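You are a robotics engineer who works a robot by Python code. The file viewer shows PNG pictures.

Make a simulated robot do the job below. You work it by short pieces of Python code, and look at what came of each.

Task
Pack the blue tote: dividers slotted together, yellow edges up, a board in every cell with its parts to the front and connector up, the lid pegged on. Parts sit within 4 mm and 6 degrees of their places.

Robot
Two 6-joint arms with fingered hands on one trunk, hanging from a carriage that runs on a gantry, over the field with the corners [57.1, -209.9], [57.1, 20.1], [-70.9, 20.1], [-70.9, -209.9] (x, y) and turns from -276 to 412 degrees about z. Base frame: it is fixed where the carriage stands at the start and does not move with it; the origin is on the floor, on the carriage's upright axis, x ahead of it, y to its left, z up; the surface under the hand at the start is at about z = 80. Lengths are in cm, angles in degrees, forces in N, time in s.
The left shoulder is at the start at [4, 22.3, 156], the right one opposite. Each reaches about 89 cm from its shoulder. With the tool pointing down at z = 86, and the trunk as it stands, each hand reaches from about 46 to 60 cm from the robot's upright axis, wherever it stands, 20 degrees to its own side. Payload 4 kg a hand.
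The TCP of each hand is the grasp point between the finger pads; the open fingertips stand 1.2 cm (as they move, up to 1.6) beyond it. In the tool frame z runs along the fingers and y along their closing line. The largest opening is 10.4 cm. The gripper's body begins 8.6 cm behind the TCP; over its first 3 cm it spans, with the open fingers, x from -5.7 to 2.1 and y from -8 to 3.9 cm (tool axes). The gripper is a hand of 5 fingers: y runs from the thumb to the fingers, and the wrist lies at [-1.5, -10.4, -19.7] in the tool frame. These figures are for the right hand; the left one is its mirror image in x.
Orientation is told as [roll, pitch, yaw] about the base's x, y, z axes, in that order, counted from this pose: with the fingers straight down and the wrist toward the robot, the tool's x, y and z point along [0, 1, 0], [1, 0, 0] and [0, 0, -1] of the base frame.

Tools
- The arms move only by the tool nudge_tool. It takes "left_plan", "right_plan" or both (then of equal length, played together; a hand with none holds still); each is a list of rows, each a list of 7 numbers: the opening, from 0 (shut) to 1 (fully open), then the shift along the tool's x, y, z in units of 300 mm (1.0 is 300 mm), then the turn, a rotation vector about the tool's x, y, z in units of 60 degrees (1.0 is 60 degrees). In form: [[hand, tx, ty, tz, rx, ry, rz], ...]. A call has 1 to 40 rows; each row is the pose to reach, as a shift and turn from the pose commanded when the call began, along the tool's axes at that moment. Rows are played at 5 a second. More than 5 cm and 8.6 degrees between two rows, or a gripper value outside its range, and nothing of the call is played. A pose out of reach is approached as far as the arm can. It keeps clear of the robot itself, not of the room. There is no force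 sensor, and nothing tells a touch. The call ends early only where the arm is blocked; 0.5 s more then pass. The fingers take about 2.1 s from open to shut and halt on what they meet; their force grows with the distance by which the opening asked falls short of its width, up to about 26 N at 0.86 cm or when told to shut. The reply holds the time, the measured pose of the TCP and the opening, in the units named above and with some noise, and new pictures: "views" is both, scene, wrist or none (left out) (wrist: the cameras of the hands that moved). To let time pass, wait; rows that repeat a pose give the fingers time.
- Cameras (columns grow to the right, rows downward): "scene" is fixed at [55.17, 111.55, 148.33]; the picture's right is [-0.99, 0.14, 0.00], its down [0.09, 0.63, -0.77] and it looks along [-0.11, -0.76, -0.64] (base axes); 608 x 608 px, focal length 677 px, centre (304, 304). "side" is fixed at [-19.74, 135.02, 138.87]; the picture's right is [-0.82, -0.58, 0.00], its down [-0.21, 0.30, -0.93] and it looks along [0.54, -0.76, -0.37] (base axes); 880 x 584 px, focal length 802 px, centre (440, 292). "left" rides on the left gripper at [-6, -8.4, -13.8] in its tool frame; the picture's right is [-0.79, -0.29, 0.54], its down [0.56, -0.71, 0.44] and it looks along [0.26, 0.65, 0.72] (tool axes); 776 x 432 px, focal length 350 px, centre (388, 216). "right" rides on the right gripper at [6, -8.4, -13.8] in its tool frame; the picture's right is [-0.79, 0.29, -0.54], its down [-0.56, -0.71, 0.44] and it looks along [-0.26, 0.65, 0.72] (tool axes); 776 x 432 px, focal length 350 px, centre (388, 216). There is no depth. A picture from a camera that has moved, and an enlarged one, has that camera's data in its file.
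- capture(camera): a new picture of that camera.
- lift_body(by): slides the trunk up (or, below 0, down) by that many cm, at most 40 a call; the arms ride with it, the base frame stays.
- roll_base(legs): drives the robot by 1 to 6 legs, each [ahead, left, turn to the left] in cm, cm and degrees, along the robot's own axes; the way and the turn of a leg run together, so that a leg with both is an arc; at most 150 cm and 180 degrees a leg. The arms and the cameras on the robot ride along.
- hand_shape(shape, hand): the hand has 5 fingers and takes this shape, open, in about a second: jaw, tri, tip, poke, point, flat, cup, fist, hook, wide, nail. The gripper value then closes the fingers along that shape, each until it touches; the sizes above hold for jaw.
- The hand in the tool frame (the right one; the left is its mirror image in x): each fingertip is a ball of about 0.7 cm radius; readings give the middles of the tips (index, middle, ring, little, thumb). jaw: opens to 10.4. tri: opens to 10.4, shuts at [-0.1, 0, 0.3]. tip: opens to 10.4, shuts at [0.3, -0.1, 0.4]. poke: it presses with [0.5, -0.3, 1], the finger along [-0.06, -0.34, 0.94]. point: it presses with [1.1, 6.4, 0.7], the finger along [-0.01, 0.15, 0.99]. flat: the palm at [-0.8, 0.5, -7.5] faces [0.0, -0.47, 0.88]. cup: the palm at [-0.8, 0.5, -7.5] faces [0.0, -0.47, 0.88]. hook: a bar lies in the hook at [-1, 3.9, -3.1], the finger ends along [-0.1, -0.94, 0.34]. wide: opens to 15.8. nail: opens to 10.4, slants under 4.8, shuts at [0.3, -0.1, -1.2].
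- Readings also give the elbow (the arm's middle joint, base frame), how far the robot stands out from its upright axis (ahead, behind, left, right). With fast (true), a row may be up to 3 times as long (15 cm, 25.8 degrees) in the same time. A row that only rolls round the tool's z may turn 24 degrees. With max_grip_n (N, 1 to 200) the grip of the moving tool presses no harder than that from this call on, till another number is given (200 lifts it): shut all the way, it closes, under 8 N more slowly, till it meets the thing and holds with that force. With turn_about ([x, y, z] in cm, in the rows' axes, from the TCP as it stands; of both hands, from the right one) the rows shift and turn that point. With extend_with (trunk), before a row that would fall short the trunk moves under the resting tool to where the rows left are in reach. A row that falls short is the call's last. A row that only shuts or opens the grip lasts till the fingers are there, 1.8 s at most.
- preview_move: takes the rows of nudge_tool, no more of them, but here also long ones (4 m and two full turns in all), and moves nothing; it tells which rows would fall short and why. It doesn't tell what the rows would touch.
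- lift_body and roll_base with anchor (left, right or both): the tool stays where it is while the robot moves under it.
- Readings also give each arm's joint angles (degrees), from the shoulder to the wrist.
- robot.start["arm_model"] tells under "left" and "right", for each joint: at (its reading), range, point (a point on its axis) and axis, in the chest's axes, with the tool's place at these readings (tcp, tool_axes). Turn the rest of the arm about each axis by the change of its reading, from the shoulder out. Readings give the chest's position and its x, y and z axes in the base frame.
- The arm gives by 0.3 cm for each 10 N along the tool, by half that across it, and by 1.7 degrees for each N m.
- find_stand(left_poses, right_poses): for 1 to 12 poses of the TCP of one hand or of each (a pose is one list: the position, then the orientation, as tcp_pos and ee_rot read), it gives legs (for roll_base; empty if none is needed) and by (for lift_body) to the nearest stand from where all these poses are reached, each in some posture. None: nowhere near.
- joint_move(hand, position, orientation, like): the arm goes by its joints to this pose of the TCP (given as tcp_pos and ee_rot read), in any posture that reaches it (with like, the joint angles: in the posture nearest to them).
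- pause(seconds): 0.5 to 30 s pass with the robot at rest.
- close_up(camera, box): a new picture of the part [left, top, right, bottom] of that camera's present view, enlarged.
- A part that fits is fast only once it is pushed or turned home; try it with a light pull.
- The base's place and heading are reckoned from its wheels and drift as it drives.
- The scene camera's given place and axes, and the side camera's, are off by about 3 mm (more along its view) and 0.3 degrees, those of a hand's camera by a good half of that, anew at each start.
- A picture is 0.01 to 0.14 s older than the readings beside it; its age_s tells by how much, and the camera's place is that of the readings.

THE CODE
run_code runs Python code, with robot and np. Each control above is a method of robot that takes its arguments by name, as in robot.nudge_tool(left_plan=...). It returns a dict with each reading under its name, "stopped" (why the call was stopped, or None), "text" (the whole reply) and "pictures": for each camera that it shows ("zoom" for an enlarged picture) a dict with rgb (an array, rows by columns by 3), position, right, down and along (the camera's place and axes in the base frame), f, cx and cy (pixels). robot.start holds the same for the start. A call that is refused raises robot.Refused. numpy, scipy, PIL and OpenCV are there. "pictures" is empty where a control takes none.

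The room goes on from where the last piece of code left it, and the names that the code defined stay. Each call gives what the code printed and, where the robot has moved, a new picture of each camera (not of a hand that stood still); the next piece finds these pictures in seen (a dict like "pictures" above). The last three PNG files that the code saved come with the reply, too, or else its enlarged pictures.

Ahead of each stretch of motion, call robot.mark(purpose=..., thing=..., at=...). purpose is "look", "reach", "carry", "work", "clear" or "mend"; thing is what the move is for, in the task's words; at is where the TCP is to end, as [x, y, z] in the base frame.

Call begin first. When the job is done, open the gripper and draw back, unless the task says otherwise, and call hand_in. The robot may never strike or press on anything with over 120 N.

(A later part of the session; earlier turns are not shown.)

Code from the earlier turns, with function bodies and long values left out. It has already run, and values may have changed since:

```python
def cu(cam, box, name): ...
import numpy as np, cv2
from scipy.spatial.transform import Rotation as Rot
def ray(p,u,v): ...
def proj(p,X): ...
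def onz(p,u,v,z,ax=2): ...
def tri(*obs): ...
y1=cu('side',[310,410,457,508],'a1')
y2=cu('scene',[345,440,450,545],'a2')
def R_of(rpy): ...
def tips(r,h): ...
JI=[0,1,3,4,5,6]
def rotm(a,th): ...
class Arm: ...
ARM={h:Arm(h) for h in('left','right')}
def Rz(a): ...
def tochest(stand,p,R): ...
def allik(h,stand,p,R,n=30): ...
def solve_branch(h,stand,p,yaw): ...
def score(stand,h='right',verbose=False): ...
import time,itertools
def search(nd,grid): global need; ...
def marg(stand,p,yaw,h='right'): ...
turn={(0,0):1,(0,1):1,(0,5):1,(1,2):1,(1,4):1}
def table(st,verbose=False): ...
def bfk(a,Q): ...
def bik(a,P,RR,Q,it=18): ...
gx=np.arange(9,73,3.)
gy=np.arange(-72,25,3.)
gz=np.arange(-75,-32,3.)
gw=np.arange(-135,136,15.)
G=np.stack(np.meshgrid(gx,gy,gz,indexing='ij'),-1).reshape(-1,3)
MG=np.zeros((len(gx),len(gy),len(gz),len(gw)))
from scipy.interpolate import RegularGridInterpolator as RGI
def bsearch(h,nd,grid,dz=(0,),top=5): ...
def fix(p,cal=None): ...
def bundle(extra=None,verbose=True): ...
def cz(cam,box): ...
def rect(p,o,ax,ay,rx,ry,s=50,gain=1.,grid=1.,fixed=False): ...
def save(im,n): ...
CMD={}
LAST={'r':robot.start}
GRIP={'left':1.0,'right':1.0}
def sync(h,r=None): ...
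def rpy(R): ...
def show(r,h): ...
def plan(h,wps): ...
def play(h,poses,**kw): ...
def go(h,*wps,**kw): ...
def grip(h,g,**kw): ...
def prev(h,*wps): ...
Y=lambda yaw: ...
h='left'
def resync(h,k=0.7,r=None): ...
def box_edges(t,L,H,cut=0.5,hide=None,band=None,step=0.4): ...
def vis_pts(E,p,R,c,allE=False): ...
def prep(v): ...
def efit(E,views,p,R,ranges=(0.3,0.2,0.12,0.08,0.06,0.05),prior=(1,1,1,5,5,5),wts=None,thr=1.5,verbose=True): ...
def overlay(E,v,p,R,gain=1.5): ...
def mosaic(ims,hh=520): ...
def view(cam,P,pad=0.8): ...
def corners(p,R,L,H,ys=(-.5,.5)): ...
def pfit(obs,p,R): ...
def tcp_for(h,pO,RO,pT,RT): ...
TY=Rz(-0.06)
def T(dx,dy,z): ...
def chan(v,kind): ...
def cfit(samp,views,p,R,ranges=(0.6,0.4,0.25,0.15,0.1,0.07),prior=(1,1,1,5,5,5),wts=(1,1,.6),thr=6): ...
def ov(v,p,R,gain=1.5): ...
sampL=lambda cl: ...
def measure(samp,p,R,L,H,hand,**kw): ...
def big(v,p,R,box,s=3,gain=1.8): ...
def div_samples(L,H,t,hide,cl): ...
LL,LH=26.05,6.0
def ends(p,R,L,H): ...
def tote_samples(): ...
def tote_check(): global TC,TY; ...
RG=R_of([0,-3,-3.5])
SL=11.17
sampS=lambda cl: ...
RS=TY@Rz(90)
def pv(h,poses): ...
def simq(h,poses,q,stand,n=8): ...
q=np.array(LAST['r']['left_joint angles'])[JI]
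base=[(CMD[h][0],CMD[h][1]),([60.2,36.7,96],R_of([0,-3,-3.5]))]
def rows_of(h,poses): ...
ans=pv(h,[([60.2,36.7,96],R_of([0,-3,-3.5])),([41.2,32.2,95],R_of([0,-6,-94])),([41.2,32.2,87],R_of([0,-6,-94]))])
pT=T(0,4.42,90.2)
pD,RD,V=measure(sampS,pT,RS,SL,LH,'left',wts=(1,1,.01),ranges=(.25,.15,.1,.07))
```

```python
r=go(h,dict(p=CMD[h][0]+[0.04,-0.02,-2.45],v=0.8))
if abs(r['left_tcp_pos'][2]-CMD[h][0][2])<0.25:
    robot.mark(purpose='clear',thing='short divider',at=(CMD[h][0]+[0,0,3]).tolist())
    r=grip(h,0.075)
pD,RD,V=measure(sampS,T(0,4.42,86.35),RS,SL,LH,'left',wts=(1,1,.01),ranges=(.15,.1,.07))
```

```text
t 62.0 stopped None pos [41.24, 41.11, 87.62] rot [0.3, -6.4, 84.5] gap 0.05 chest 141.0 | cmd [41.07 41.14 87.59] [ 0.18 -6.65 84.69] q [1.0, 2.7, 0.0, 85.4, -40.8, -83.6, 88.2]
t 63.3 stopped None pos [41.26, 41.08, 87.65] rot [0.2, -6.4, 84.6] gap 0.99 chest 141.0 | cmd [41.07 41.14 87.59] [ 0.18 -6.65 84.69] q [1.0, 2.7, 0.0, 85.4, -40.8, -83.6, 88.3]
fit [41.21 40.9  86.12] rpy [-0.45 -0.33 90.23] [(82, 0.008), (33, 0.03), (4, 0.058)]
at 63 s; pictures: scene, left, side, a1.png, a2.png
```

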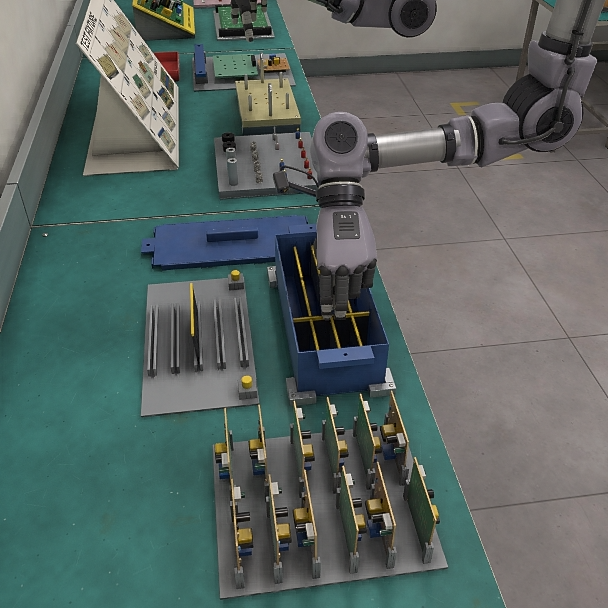

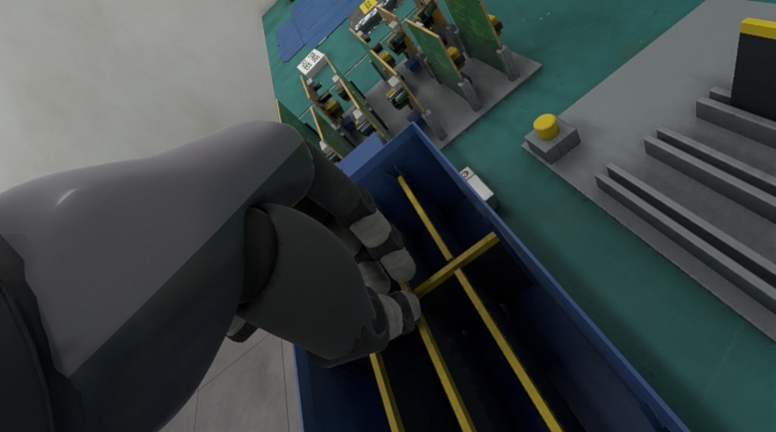

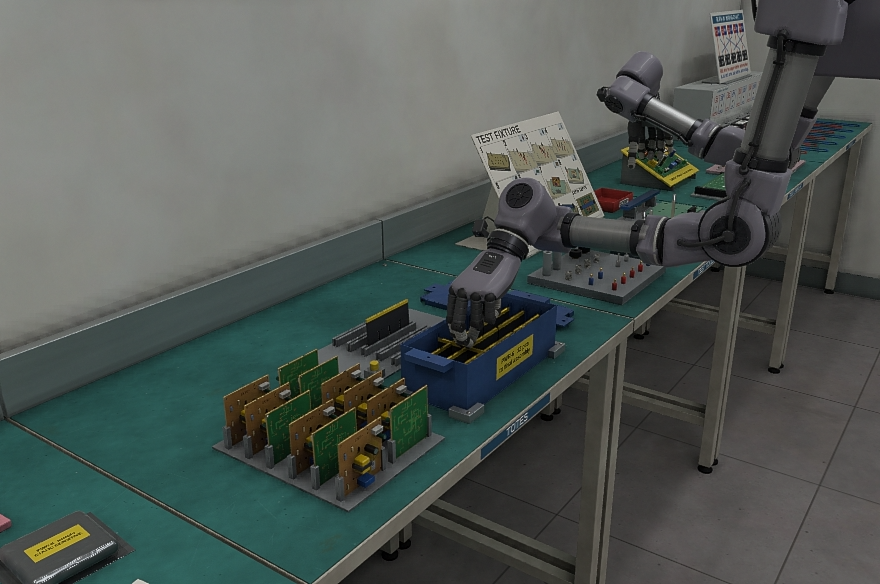

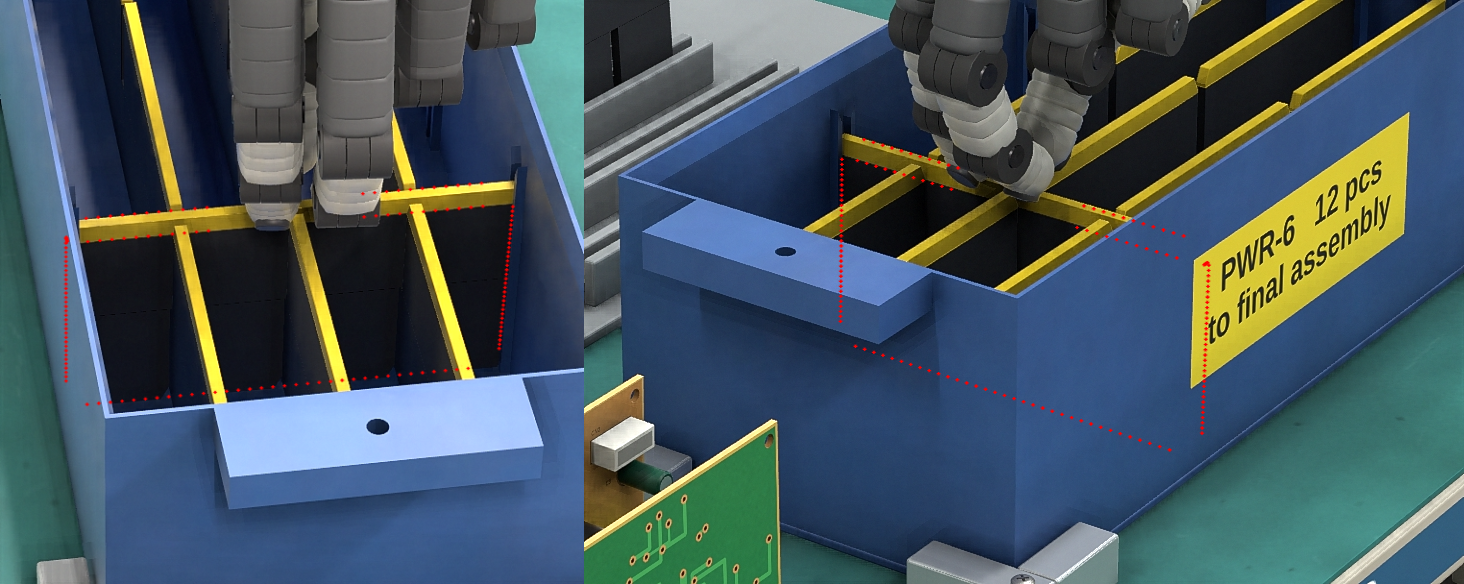

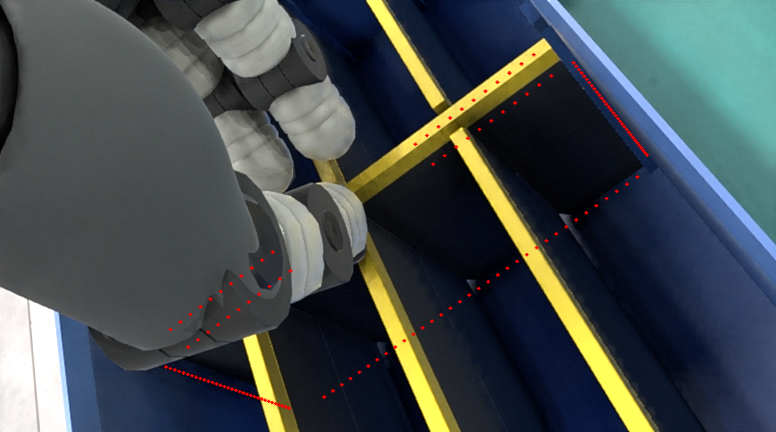

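```python
p=CMD[h][0]
robot.mark(purpose='reach',thing='short divider',at=[60.2,36.72,86.3])
go(h,dict(p=p+[0,0,3.6],v=2,r=1.2),dict(p=[60.2,36.72,91.0],R=RG,g=0.12,v=3.5,r=1.5),dict(p=[60.2,36.72,87.8],v=2))
resync(h,0.5)
go(h,dict(p=[60.22,36.72,86.3],R=RG,v=1.2))
r=grip(h,0.0);print(r['left_fingertips']);resync(h,0.5)
pO,RO=np.array([60.2,36.73,86.38]),Rot.from_euler('xyz',[0,3.2,1.0],degrees=True).as_matrix()
robot.mark(purpose='carry',thing='short divider',at=[41.17,32.24,87.6])
RS2=TY@Rz(-90)
pT=T(0,-4.47,95.1);w=tcp_for(h,pO,RO,pT,RS2);p=CMD[h][0]
wp=[dict(p=p+[0,0,2],v=1.0,r=0.8),dict(p=p+[0,0,9.8],v=2.5,r=1.2),dict(w,v=3.5)]
prev(h,*wp)
r=go(h,*wp);print(r['left_fingertips'])
pD,RD,V=measure(sampS,pT,RS2,SL,LH,'left',wts=(1,1,.01),ranges=(.7,.5,.4,.25,.15,.1,.07));ends(pD,RD,SL,LH)
```

```text
t 67.2 stopped None pos [60.31, 36.79, 87.91] rot [-0.1, -3.1, -3.6] gap 1.27 chest 141.0 | cmd [60.2  36.72 87.8 ] [-0.  -3.  -3.5] q [20.6, 12.5, 0.0, 69.0, 18.5, -50.5, -10.4]
t 68.2 stopped None pos [60.29, 36.46, 86.24] rot [-0.1, -3.1, -3.6] gap 1.27 chest 141.0 | cmd [60.22 36.72 86.3 ] [ 0.  -3.  -3.5] q [21.0, 11.9, 0.0, 65.7, 18.6, -47.6, -11.4]
t 69.3 stopped None pos [60.3, 36.47, 86.27] rot [-0.1, -3.1, -3.6] gap 0.01 chest 141.0 | cmd [60.22 36.72 86.3 ] [ 0.  -3.  -3.5] q [21.0, 11.9, 0.0, 65.7, 18.6, -47.6, -11.4]
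[[-0.58, 0.56, 0.45], [1.0, 0.59, 0.22], [2.61, -0.75, -5.72], [4.21, -0.86, -6.21], [-0.03, -0.84, 0.32]]
every row is in reach
left fingertips at the last pose, as now bent (base frame): [[40.4, 31.7, 94.6], [42.0, 31.6, 94.7], [43.7, 33.3, 100.5], [45.3, 33.5, 101.1], [41.1, 33.0, 94.6]]
t 73.5 stopped None pos [41.04, 32.26, 94.96] rot [0.4, -6.5, -94.9] gap 0.01 chest 141.0 | cmd [41.02 32.19 95.01] [  0.23  -6.21 -94.61] q [8.8, 31.7, 0.0, 96.2, 76.8, -100.9, -81.6]
[[-0.65, 0.69, 0.28], [1.0, 0.41, 0.36], [2.74, -0.35, -6.57], [4.32, -0.72, -7.16], [0.05, -0.59, 0.18]]
fit [41.35 32.19 95.18] rpy [ -1.97  -1.11 -88.99] [(142, 0.005), (140, 0.01), (48, 0.027)]
bottom ends [35.56 31.97 89.38] [46.72 32.16 88.99]
at 74 s; pictures: scene, left, side, a1.png, a2.png
```

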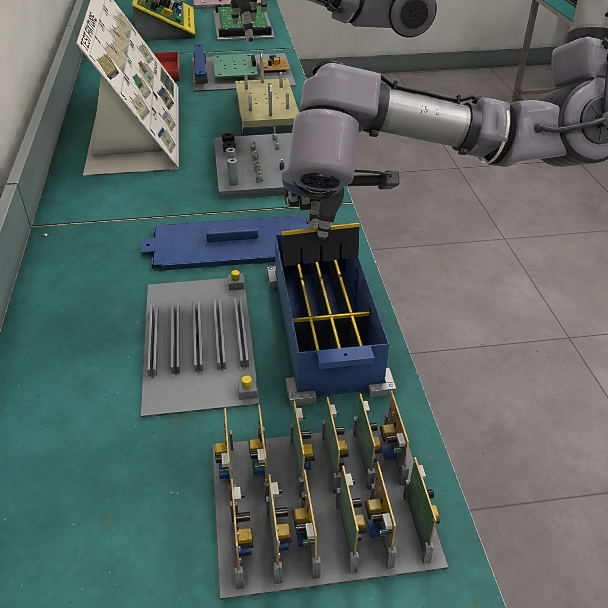

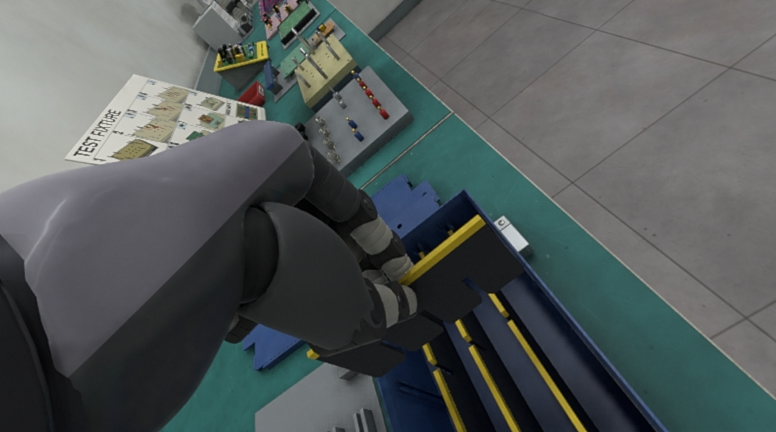

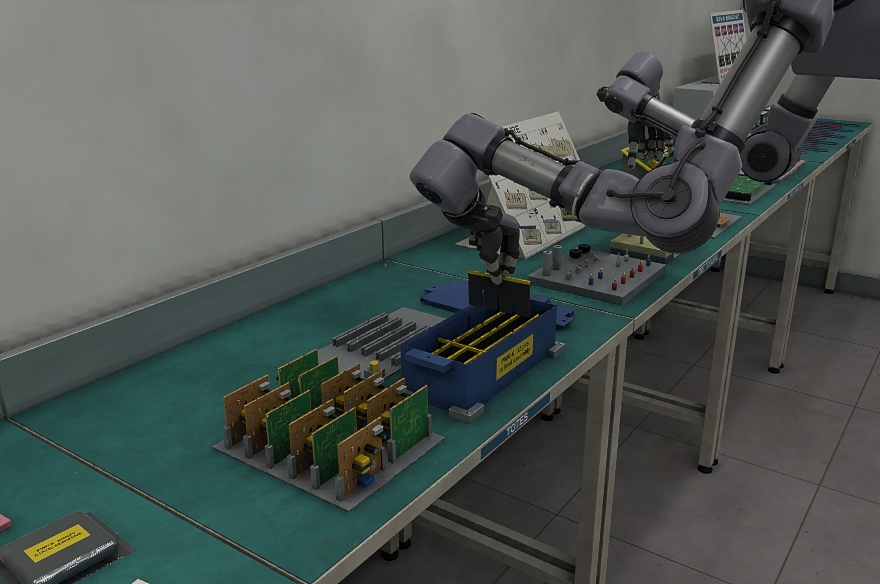

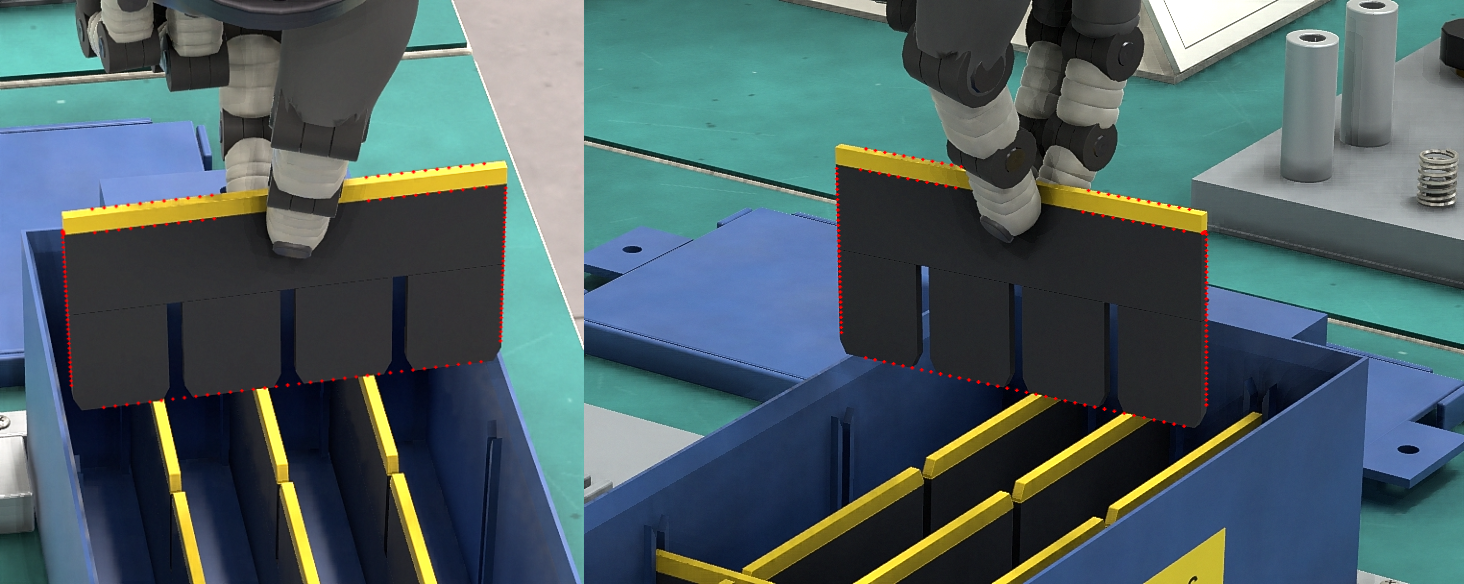

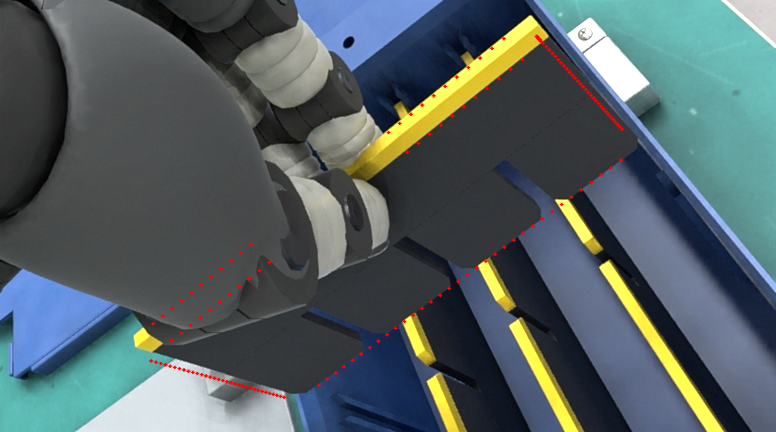

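```python
pT=T(0,-4.47,93.9)
go(h,dict(tcp_for(h,pD,RD,T(0,-4.47,94.75),RS2),v=0.5,r=0.2),dict(tcp_for(h,pD,RD,pT,RS2),v=0.7))
pD,RD,V=measure(sampS,pT,RS2,SL,LH,'left',wts=(1,1,.01),ranges=(.4,.25,.15,.1,.07));ends(pD,RD,SL,LH);print(pT)
e=[pD+RD@[0,s*SL/2,-LH] for s in(-1,1)]
if max(abs(x[1]-pT[1]) for x in e)<0.2 and abs((e[0][0]+e[1][0])/2-pT[0])<0.15:
    pT=T(0,-4.47,90.2)
    go(h,dict(tcp_for(h,pD,RD,T(0,-4.47,93.55),RS2),v=0.5,r=0.2),dict(tcp_for(h,pD,RD,pT,RS2),v=0.8))
    pD,RD,V=measure(sampS,pT,RS2,SL,LH,'left',wts=(1,1,.01),ranges=(.25,.15,.1,.07));ends(pD,RD,SL,LH);print(pT)
```

```text
t 74.7 stopped None pos [40.88, 32.39, 93.67] rot [2.1, -5.0, -95.8] gap 0.01 chest 141.0 | cmd [40.84 32.26 93.72] [  2.09  -4.92 -95.84] q [7.6, 31.0, 0.0, 96.2, 74.4, -99.5, -84.4]
fit [41.17 32.27 93.89] rpy [ -0.18   0.28 -90.  ] [(143, 0.008), (140, 0.009), (34, 0.045)]
bottom ends [35.56 32.3  87.91] [46.73 32.3  87.87]
[41.16 32.25 93.9 ]
t 76.2 stopped None pos [40.96, 32.3, 90.13] rot [2.3, -5.0, -95.8] gap 0.01 chest 141.0 | cmd [40.83 32.24 90.03] [  2.29  -5.18 -95.92] q [8.2, 27.7, 0.0, 90.0, 70.2, -98.2, -90.2]
fit [41.17 32.16 90.21] rpy [ -0.99   0.35 -90.56] [(111, 0.016), (86, 0.013), (38, 0.038)]
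bottom ends [35.49 32.25 84.31] [46.66 32.14 84.11]
[41.16 32.25 90.2 ]
at 76 s; pictures: scene, left, side, a1.png, a2.png
```

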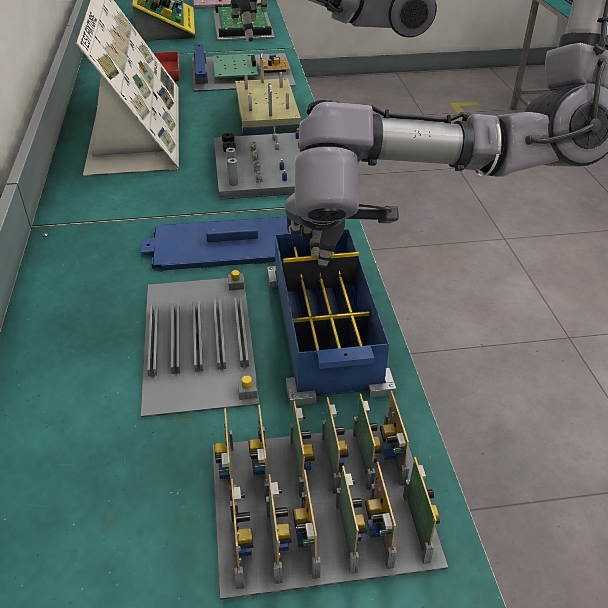

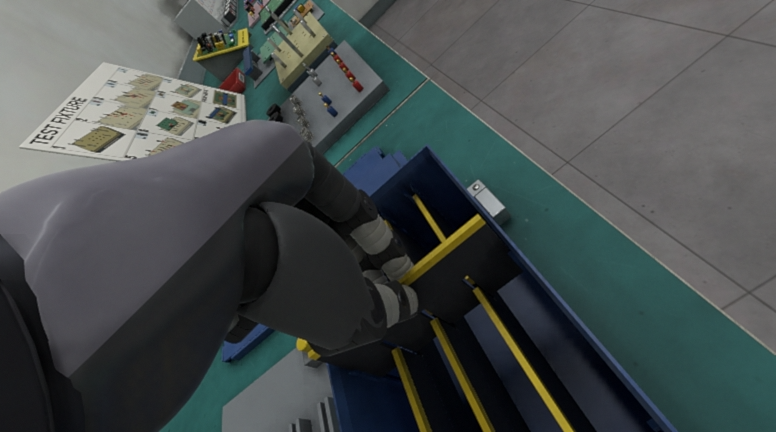

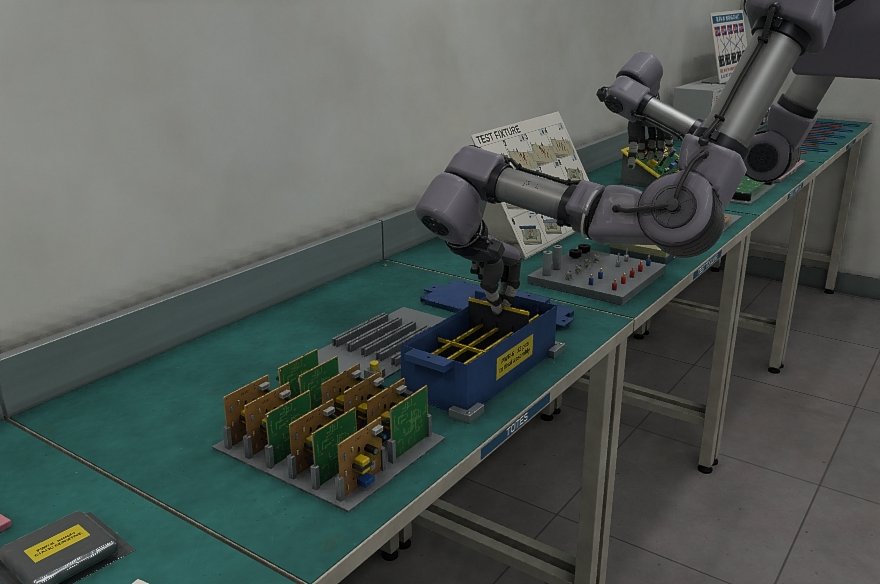

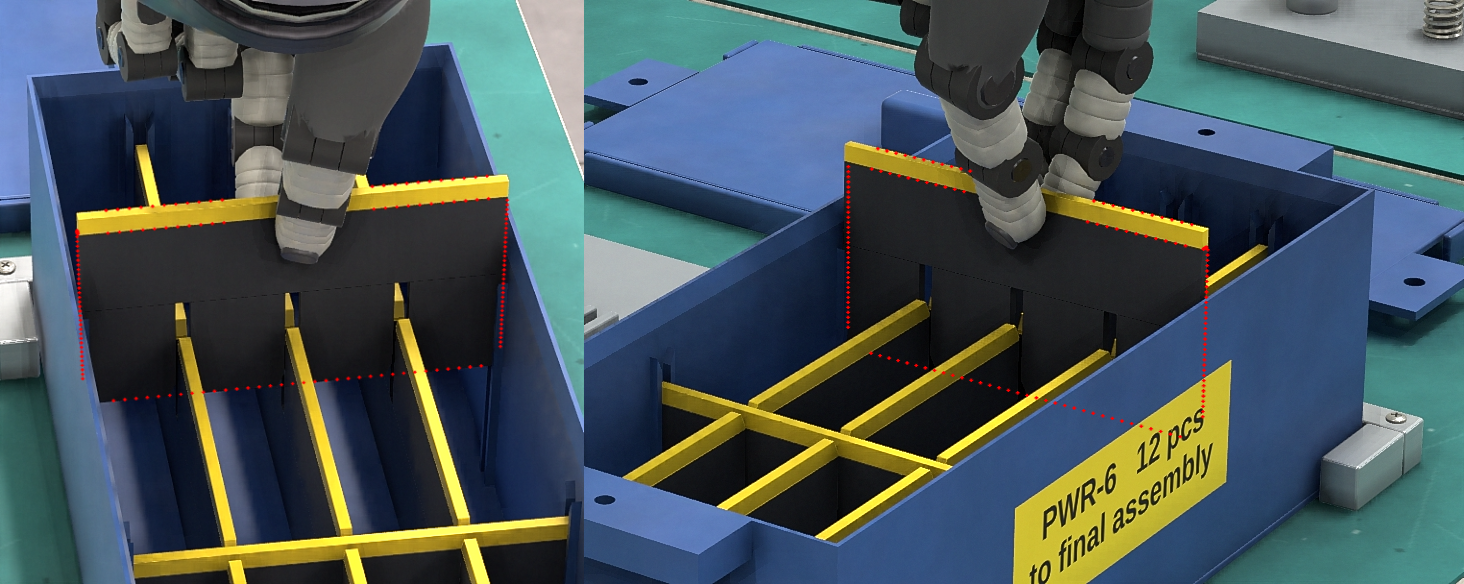

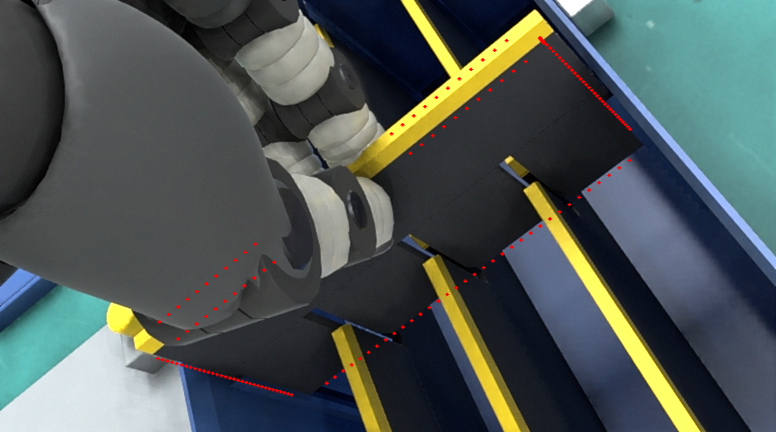

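```python
w=tcp_for(h,pD,RD,T(-0.03,-4.5,87.7),RS2@Rot.from_euler('xyz',[-.3,.2,-.3],degrees=True).as_matrix())
r=go(h,dict(w,v=0.7))
if abs(r['left_tcp_pos'][2]-CMD[h][0][2])<0.3:
    robot.mark(purpose='clear',thing='short divider',at=(CMD[h][0]+[0,0,3]).tolist())
    r=grip(h,0.075)
pD,RD,V=measure(sampS,T(0,-4.47,86.35),RS2,SL,LH,'left',wts=(1,1,.01),ranges=(.15,.1,.07))
```

```text
t 77.7 stopped None pos [40.73, 32.22, 87.52] rot [3.2, -5.1, -95.9] gap 0.01 chest 141.0 | cmd [40.79 32.3  87.51] [  2.99  -5.26 -95.79] q [8.0, 26.1, 0.0, 85.9, 68.3, -95.9, -94.7]
t 79.2 stopped None pos [40.81, 32.24, 87.5] rot [3.2, -5.1, -95.9] gap 0.8 chest 141.0 | cmd [40.79 32.3  87.51] [  2.99  -5.26 -95.79] q [7.9, 26.2, 0.0, 86.1, 68.4, -95.8, -94.7]
fit [41.21 31.95 86.08] rpy [  0.35   0.43 -89.82] [(86, 0.008), (34, 0.033), (35, 0.013)]
at 79 s; pictures: scene, left, side, a1.png, a2.png
```

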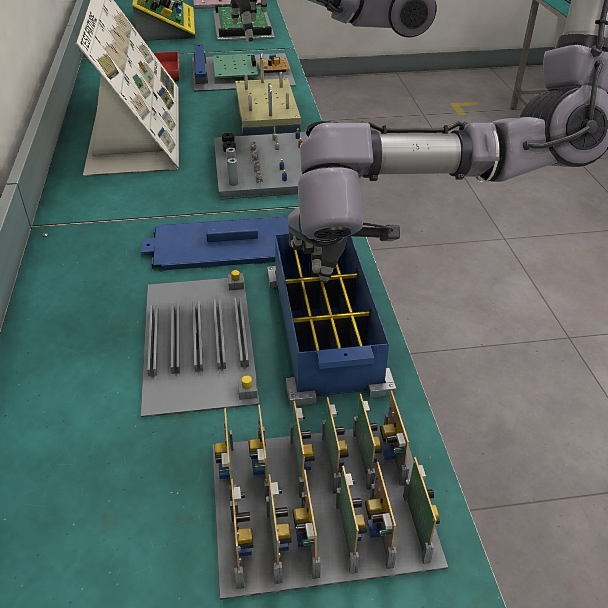

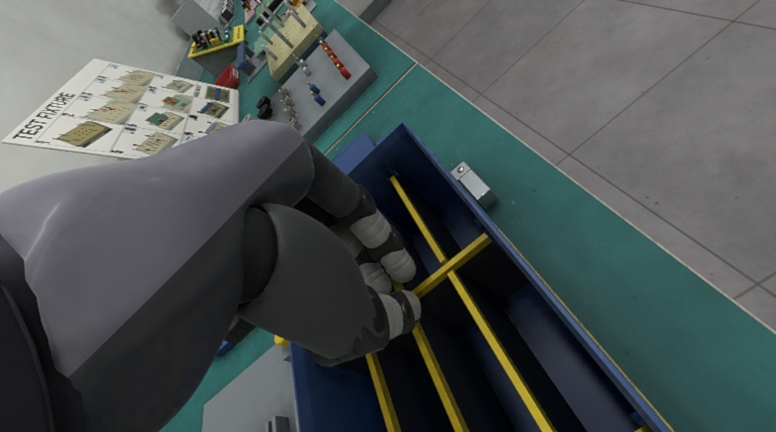

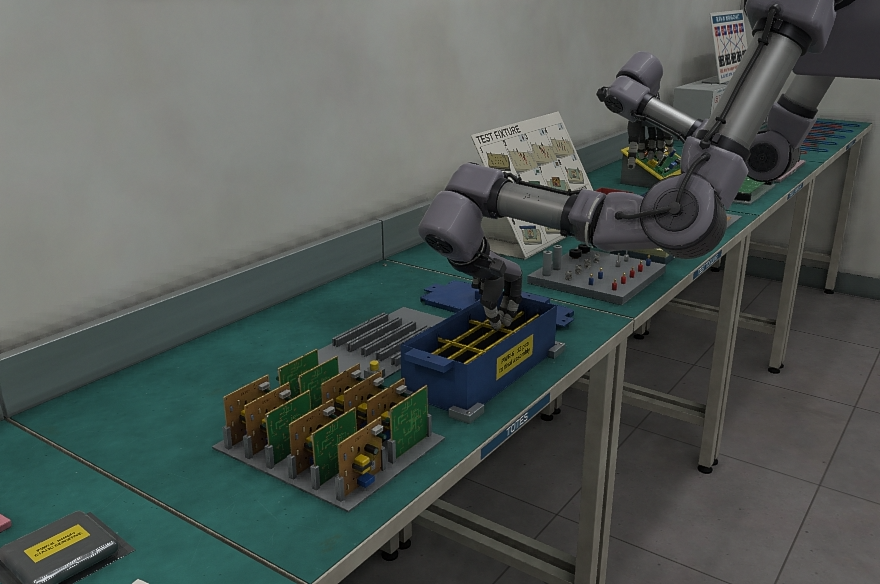

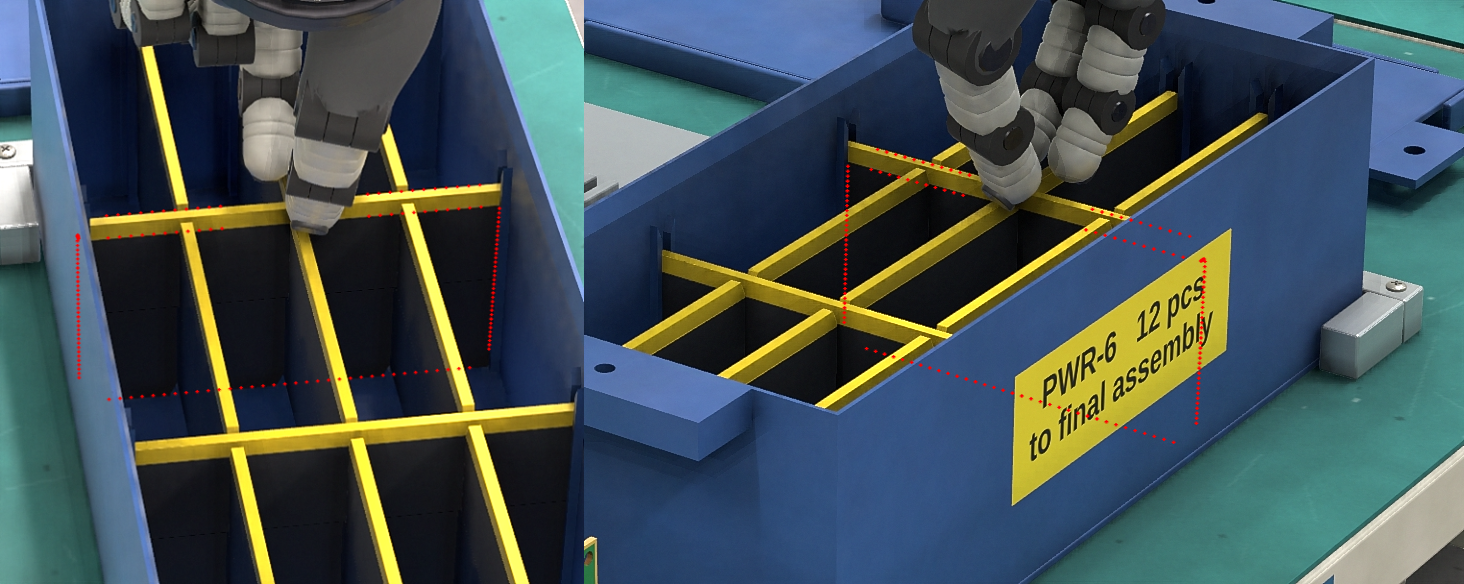

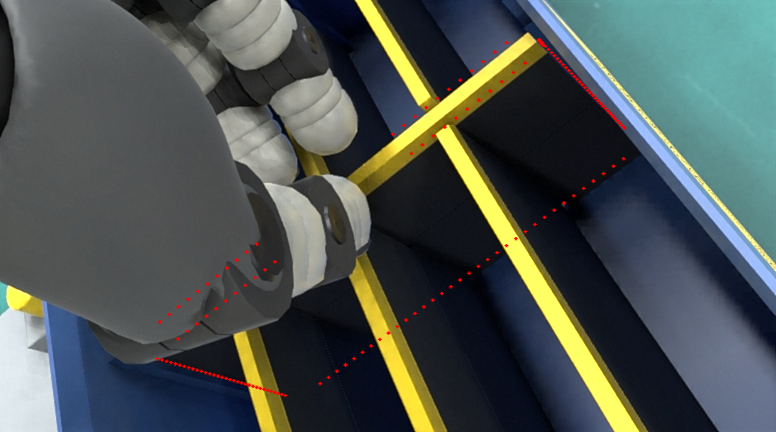

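```python
a=ARM['right'];sync('right');t=time.time()
def pose_q(q):
    p,R,_=a.fk(q);return p+[0,0,141],R
for q1 in (-45,-30,-15,0,15,30,45):
    qs=[[q1,q2,95,-45,-85,85] for q2 in (5,0,-4,-6,-8,-10,-12,-14,-16,-18,-20,-22)]
    pre=[pose_q(np.array([14.7,-1,97,-39,-104,72])*(1-s)+np.array(qs[0])*s) for s in(.33,.66)]
    print(q1,pv('right',pre+[pose_q(q) for q in qs])[:170])
print(time.time()-t)
```

```text
-45 right hand would fall short: row 8, 9, 10, 11, 12, 13, 14 (row 8: the arm would meet the robot's body; short by 1.2 cm and 1.0 degrees; another posture of the arm reaches
-30 right hand would fall short: row 9, 10, 11, 12, 13, 14 (row 9: the arm would meet the robot's body; short by 1.6 cm and 2.0 degrees; another posture of the arm reaches th
-15 right hand would fall short: row 9, 10, 11, 12, 13, 14 (row 9: the arm would meet the robot's body; short by 0.6 cm and 1.0 degrees; another posture of the arm reaches th
0 right hand would fall short: row 9, 10, 11, 12, 13, 14 (row 9: the arm would meet the robot's body; short by 0.3 cm and 0.0 degrees; another posture of the arm reaches th
15 right hand would fall short: row 9, 10, 11, 12, 13, 14 (row 9: the arm would meet the robot's body; short by 0.7 cm and 1.0 degrees; another posture of the arm reaches th
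30 right hand would fall short: row 12, 13, 14 (row 12: the arm would meet the robot's body; short by 1.8 cm and 2.0 degrees; another posture of the arm reaches the last pos
45 right hand would fall short: row 14 (row 14: the arm would meet the robot's body; short by 0.8 cm and 1.0 degrees; another posture of the arm reaches the last pose; with 
1.9493989944458008
at 79 s; pictures: scene, side
```

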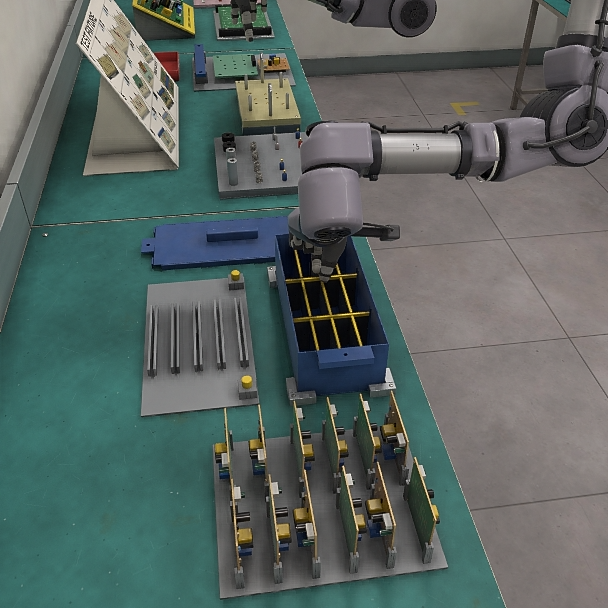

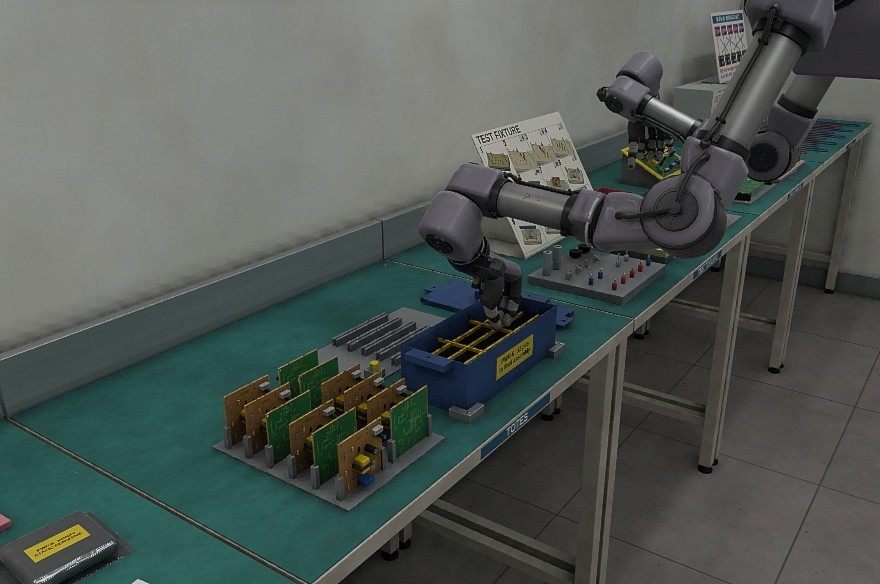

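```python
def q2min(q1): return np.interp(q1,[-60,-45,-30,-15,15,30,45],[-7,-9,-10,-11,-11,-16,-21])
def qmarg(Q):
    Q=np.atleast_2d(Q);a=ARM['right']
    return np.min([np.minimum(Q-a.rng[:,0],a.rng[:,1]-Q).min(1),Q[:,2]-18,-Q[:,4]-12,Q[:,1]-q2min(Q[:,0])],0)
a=ARM['right'];t=time.time()
for k,w in enumerate(gw):
    Q=np.tile([-10,5,90,0.45*w,-55-abs(w)*0.35,-w],(len(G),1)).astype(float)
    Q,e=bik(a,G,np.tile(R_of([0,-4,w+3]),(len(G),1,1)),Q)
    MG[...,k]=np.where(e>0.1,-30,np.maximum(qmarg(Q),-30)).reshape(MG.shape[:3])
MI=RGI((gx,gy,gz,gw),MG,bounds_error=False,fill_value=-30)
BX=[55.8,52,48.2,44.4,40.6,36.8];BY=[61.7,71.7];CY=[27.8,36.7,45.6]
def nb(lst,yaw): return [((BX[c],BY[r],z),yaw) for r,c in lst for z in(88,93)]
def nc(cols,yaw,xs=(37.6,46.2)): return [((x,CY[j],z),yaw) for j in cols for x in xs for z in(88,97)]
SN=[(0,2),(0,4)];SF=[(1,0),(1,5)];TN=[(0,0),(0,5)];TF=[(1,2),(1,4)]
grid=[np.arange(-21,57,3),np.arange(-4,21,3),np.arange(-30,136,7.5),np.arange(135,157,3)]
def bs(*a,**k): return [(float(m),s) for m,s in bsearch(*a,**k)]
for hh in('left','right'):
    print(hh,'all straight',bs(hh,nb(SN+SF,0)+nc([0,1],0),grid,top=2))
    print(hh,'all straight, near cells',bs(hh,nb(SN+SF,0)+nc([1,2],0),grid,top=2))
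    for pk,pl in((0,180),(180,0)):
        print(hh,'turned',pk,bs(hh,nb(TN+TF,pk)+nc([2],pl)+nc([1],pl,xs=(37.6,)),grid,top=2))
print(time.time()-t)
```

```text
left all straight [(-0.8, [51.0, 8.0, 60.0, 147.0]), (-1.6, [54.0, 8.0, 67.5, 144.0])]
left all straight, near cells [(10.2, [51.0, 11.0, 60.0, 150.0]), (9.5, [54.0, 14.0, 60.0, 153.0])]
left turned 0 [(-2.6, [51.0, 5.0, 45.0, 150.0]), (-3.9, [54.0, 5.0, 52.5, 147.0])]
left turned 180 [(1.1, [48.0, 11.0, 45.0, 150.0]), (0.9, [42.0, 11.0, 45.0, 147.0])]
right all straight [(-0.4, [0.0, 17.0, 90.0, 144.0]), (-1.4, [0.0, 20.0, 82.5, 141.0])]
right all straight, near cells [(11.4, [-3.0, 20.0, 90.0, 144.0]), (10.1, [3.0, 14.0, 105.0, 147.0])]
right turned 0 [(9.8, [9.0, 17.0, 105.0, 153.0]), (9.7, [33.0, 14.0, 135.0, 156.0])]
right turned 180 [(-3.3, [12.0, 11.0, 120.0, 141.0]), (-4.5, [9.0, 14.0, 112.5, 141.0])]
16.87857484817505
at 79 s; pictures: none, as the robot has not moved
```

```python
from scipy.optimize import linear_sum_assignment as lsa
BOARDS=[(r,c) for r in(0,1) for c in range(6)];CELLS=[(i,j) for j in range(3) for i in range(4)];CXs=[37.6,40.5,43.4,46.2]
def margs(hh,S,p,yaw):
    c,s=np.cos(np.radians(S[:,2])),np.sin(np.radians(S[:,2]));sg=1 if hh=='right' else -1
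    dx,dy=p[0]-S[:,0],p[1]-S[:,1];w=(yaw-S[:,2]+180)%360-180
    return MI(np.stack([c*dx+s*dy,sg*(-s*dx+c*dy),p[2]-S[:,3],sg*w],1))
def weights(hh,S):
    B=np.array([[np.minimum(*[margs(hh,S,(BX[c],BY[r],z),yaw) for z in(88,93)]) for yaw in(0,180)] for r,c in BOARDS])
    C=np.array([[np.minimum(*[margs(hh,S,(CXs[i],CY[j],z),yaw) for z in(88,97)]) for yaw in(0,180)] for i,j in CELLS])
    W=np.zeros((len(S),12,12,2))
    for b,k in enumerate(BOARDS):
        for pk in(0,1): W[:,b,:,pk]=np.minimum(B[b,pk][:,None],C[:,(pk+turn.get(k,0))%2].T)
    return W
t=time.time()
S=np.array(list(itertools.product(np.arange(-15,31,3),np.arange(-1,21,3),np.arange(70,131,5),np.arange(138,157,3))),float)
W=weights('right',S);Wm=W.max(3)
def nmatch(M):
    i,j=lsa(-M.astype(float));return int(M[i,j].sum())
for th in(6,9,12):
    F=Wm>=th;cnt=np.array([nmatch(f) if f.any() else 0 for f in F]);top=np.argsort(-cnt*1000-F.sum((1,2)))[:900]
    print(th,'best single',cnt[top[0]],S[top[0]]);sol=[]
    for x in top[:120]:
        U=F[x]|F[top];ok=np.where(U.any(2).all(1)&U.any(1).all(1))[0]
        for y in ok:
            if nmatch(U[y])==12: sol.append((float(np.abs((S[x]-S[top[y]])*[1,1,.7,.5]).sum()),S[x].tolist(),S[top[y]].tolist()))
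    sol.sort();print(len(sol),sol[:5],time.time()-t)
```

```text
6 best single 10 [  0.  17.  90. 144.]
975 [(3.0, [-3.0, 20.0, 80.0, 144.0], [-3.0, 20.0, 80.0, 138.0]), (3.0, [-3.0, 20.0, 85.0, 141.0], [-3.0, 20.0, 85.0, 147.0]), (3.0, [-3.0, 20.0, 85.0, 147.0], [-3.0, 20.0, 85.0, 141.0]), (4.5, [-3.0, 20.0, 80.0, 144.0], [0.0, 20.0, 80.0, 141.0]), (4.5, [-3.0, 20.0, 85.0, 141.0], [-3.0, 17.0, 85.0, 144.0])] 0.8775460720062256
9 best single 9 [ -3.  17.  90. 144.]
324 [(6.0, [0.0, 17.0, 90.0, 141.0], [0.0, 17.0, 90.0, 153.0]), (6.0, [0.0, 17.0, 95.0, 144.0], [0.0, 11.0, 95.0, 144.0]), (6.0, [3.0, 14.0, 95.0, 141.0], [3.0, 14.0, 95.0, 153.0]), (7.5, [-3.0, 20.0, 90.0, 144.0], [-3.0, 17.0, 90.0, 153.0]), (7.5, [0.0, 17.0, 90.0, 141.0], [0.0, 14.0, 90.0, 150.0])] 1.0475280284881592
12 best single 8 [ -3.  20.  90. 147.]
3 [(12.5, [0.0, 20.0, 95.0, 147.0], [-3.0, 17.0, 90.0, 153.0]), (43.0, [0.0, 20.0, 95.0, 147.0], [24.0, 11.0, 105.0, 153.0]), (52.5, [0.0, 20.0, 95.0, 147.0], [27.0, 8.0, 110.0, 153.0])] 1.2307562828063965
at 79 s; pictures: none, as the robot has not moved
```

```python
Zs=np.arange(138,157,3.)
for st in((0,17,90),(-2,18,88)):
    S=np.array([[*st,z] for z in Zs]);W=weights('right',S);print(st,CELLS)
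    for b,k in enumerate(BOARDS):
        for pk in(0,1):
            m=W[:,b,:,pk]
            if m.max()>5: print(k,'T' if k in turn else ' ','pick',pk*180,' '.join('%3d@%d'%(m[:,c].max(),Zs[m[:,c].argmax()]) if m[:,c].max()>3 else '   .   ' for c in range(12)))
```

```text
(0, 17, 90) [(0, 0), (1, 0), (2, 0), (3, 0), (0, 1), (1, 1), (2, 1), (3, 1), (0, 2), (1, 2), (2, 2), (3, 2)]
(0, 0) T pick 0  10@153  10@153  10@153  10@153  24@150  24@150  24@150  24@150  30@144  30@144  30@144  30@144
(0, 1) T pick 0  12@153  11@153  12@153  13@153  24@150  24@150  24@150  24@150  26@144  26@144  26@144  26@144
(0, 2)   pick 0   7@156  12@153  15@153  15@153   7@156  13@144  18@147  21@147   8@153  14@144  18@147  21@147
(0, 2)   pick 180    .       .       .       .       .       .       .       .      8@138   8@138    .       .   
(0, 3)   pick 0   7@156  12@153  15@153  15@153   8@156  13@144  17@147  17@144   9@156  14@144  17@144  17@144
(0, 3)   pick 180    .       .       .       .       .       .       .       .     11@141  11@141  11@141  11@141
(0, 4)   pick 0   7@156  12@153  13@153  13@153   8@156  13@144  13@144  13@144   9@156  13@144  13@141  13@144
(0, 4)   pick 180    .       .       .       .      3@147   3@147   3@147   3@147  14@144  14@144  14@144  14@144
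(0, 5) T pick 0   9@156   9@156   9@156   9@156   9@156   9@156   9@156   9@156   9@156   9@156   9@156   8@153
(0, 5) T pick 180   4@147  10@147  11@147   9@147   6@147  13@144  17@147  17@147   8@147  14@144  17@147  17@147
(1, 0)   pick 0    .      6@141   4@141    .      5@141  11@141  12@141  12@141   7@141  12@141  13@141  13@141
(1, 1)   pick 0   3@144   9@144   8@144   5@144   6@144  11@141  12@141  12@141   8@144  12@141  13@141  13@141
(1, 2) T pick 0    .       .       .       .       .       .       .       .     23@141  23@141  23@141  23@141
(1, 3)   pick 0   4@147   9@144   8@144   6@147   6@147  13@144  17@144  17@144   8@144  14@144  17@144  18@144
(1, 4) T pick 0    .       .       .       .      9@147   9@147   9@147   9@147  16@141  16@141  16@141  16@141
(1, 5)   pick 0   4@147  10@147  10@147   9@147   6@147  12@144  12@144  12@144   8@147  12@144  12@144  12@144
(-2, 18, 88) [(0, 0), (1, 0), (2, 0), (3, 0), (0, 1), (1, 1), (2, 1), (3, 1), (0, 2), (1, 2), (2, 2), (3, 2)]
(0, 0) T pick 0   3@153   3@153   3@153   3@153  21@150  21@150  21@150  21@150  30@144  29@144  30@141  28@141
(0, 1) T pick 0  13@153  13@153  13@153  13@153  23@150  23@150  23@150  23@150  27@141  27@141  27@141  27@141
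(0, 2)   pick 0  10@153  15@153  16@153  15@153  10@153  16@144  21@147  22@147  10@153  16@144  20@147  22@147
(0, 3)   pick 0  10@153  15@153  16@153  15@153  10@153  16@144  18@147  18@144  10@153  16@144  18@144  18@144
(0, 3)   pick 180    .       .       .       .       .       .       .       .      8@141   8@141   8@141   8@141
(0, 4)   pick 0  10@156  13@150  13@153  13@153  10@156  14@144  14@144  14@144  10@156  14@141  14@144  14@141
(0, 4)   pick 180    .       .       .       .       .       .       .       .     12@144  12@144  12@144  12@144
(0, 5) T pick 0   9@156   9@156   9@156   9@156   9@156   9@156   9@156   9@156   9@156   9@156   9@153   9@153
(0, 5) T pick 180   9@147  12@147  10@147   7@147  10@147  15@147  15@147  15@147  10@144  15@147  15@147  15@147
(1, 0)   pick 0   6@141   5@141   3@141    .      7@141   7@141   7@141   7@141   9@138   9@138   8@138   8@138
(1, 1)   pick 0   6@141   5@141   3@141    .      9@141  11@141  12@141  12@141  10@141  14@141  13@141  14@141
(1, 2) T pick 0    .       .       .       .       .       .       .       .     22@141  22@141  22@141  22@141
(1, 3)   pick 0   8@144   9@144   7@144    .     10@144  16@144  17@144  17@144  10@144  16@144  17@144  17@144
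(1, 4) T pick 0    .       .       .       .      6@147   6@147   6@147   6@147  17@141  17@141  17@141  17@141
(1, 5)   pick 0   9@147   9@144   9@147   7@147  10@144  12@144  12@144  12@144  10@144  12@144  12@144  12@144
at 79 s; pictures: none, as the robot has not moved
```

```python
g1,g2=fix(y1),fix(y2);O=np.array([36.57,71.71,88.16])
for n,a_,b_ in (('black cap end',(398,245),(514,310)),('green cap end',(449,162),(466,190)),('core front near top',(319,351),(549,456)),('conn front near top',(391,125),(467,206)),('conn front far top',(437,95),(447,145))):
    x,e=tri((g1,*a_),(g2,*b_));print(n,x-O,e)
save(rect(y1,[36.49,0,0],[0,1,0],[0,0,1],(76.5,66.5),(89,79.5),s=60,gain=2),'a1')
# board facing +x: parts seen from above
for n,uv,z in (('core top corner',(133,427),84.45),('blue top near',(146,541),81.9),('black cap end',(155,452),85.3)): print(n,onz(g2,*uv,z)-[40.78,71.71,88.16])
w1=cz('scene',[205,385,330,510]);w2=cz('scene',[320,380,445,505]);w3=cz('scene',[205,460,330,600]);save(mosaic([w1['rgb'],w2['rgb'],w3['rgb']],608),'a2')
w4=cz('side',[215,340,362,438]);w5=cz('side',[300,350,447,448]);save(mosaic([w4['rgb'],w5['rgb']],584),'a3')
```

```text
black cap end [-1.62 -0.98 -2.87] [0.0, 0.0]
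green cap end [-1.23 -3.19 -2.13] [0.03, 0.03]
core front near top [-1.67  1.56 -3.96] [0.06, 0.06]
conn front near top [-0.73 -1.95 -0.81] [0.02, 0.02]
conn front far top [-0.75 -3.39 -0.82] [0.01, 0.01]
core top corner [ 1.68 -0.05 -3.71]
blue top near [ 1.44  0.8  -6.26]
black cap end [ 1.56  1.05 -2.86]
at 79 s; pictures: a1.png, a2.png, a3.png
```

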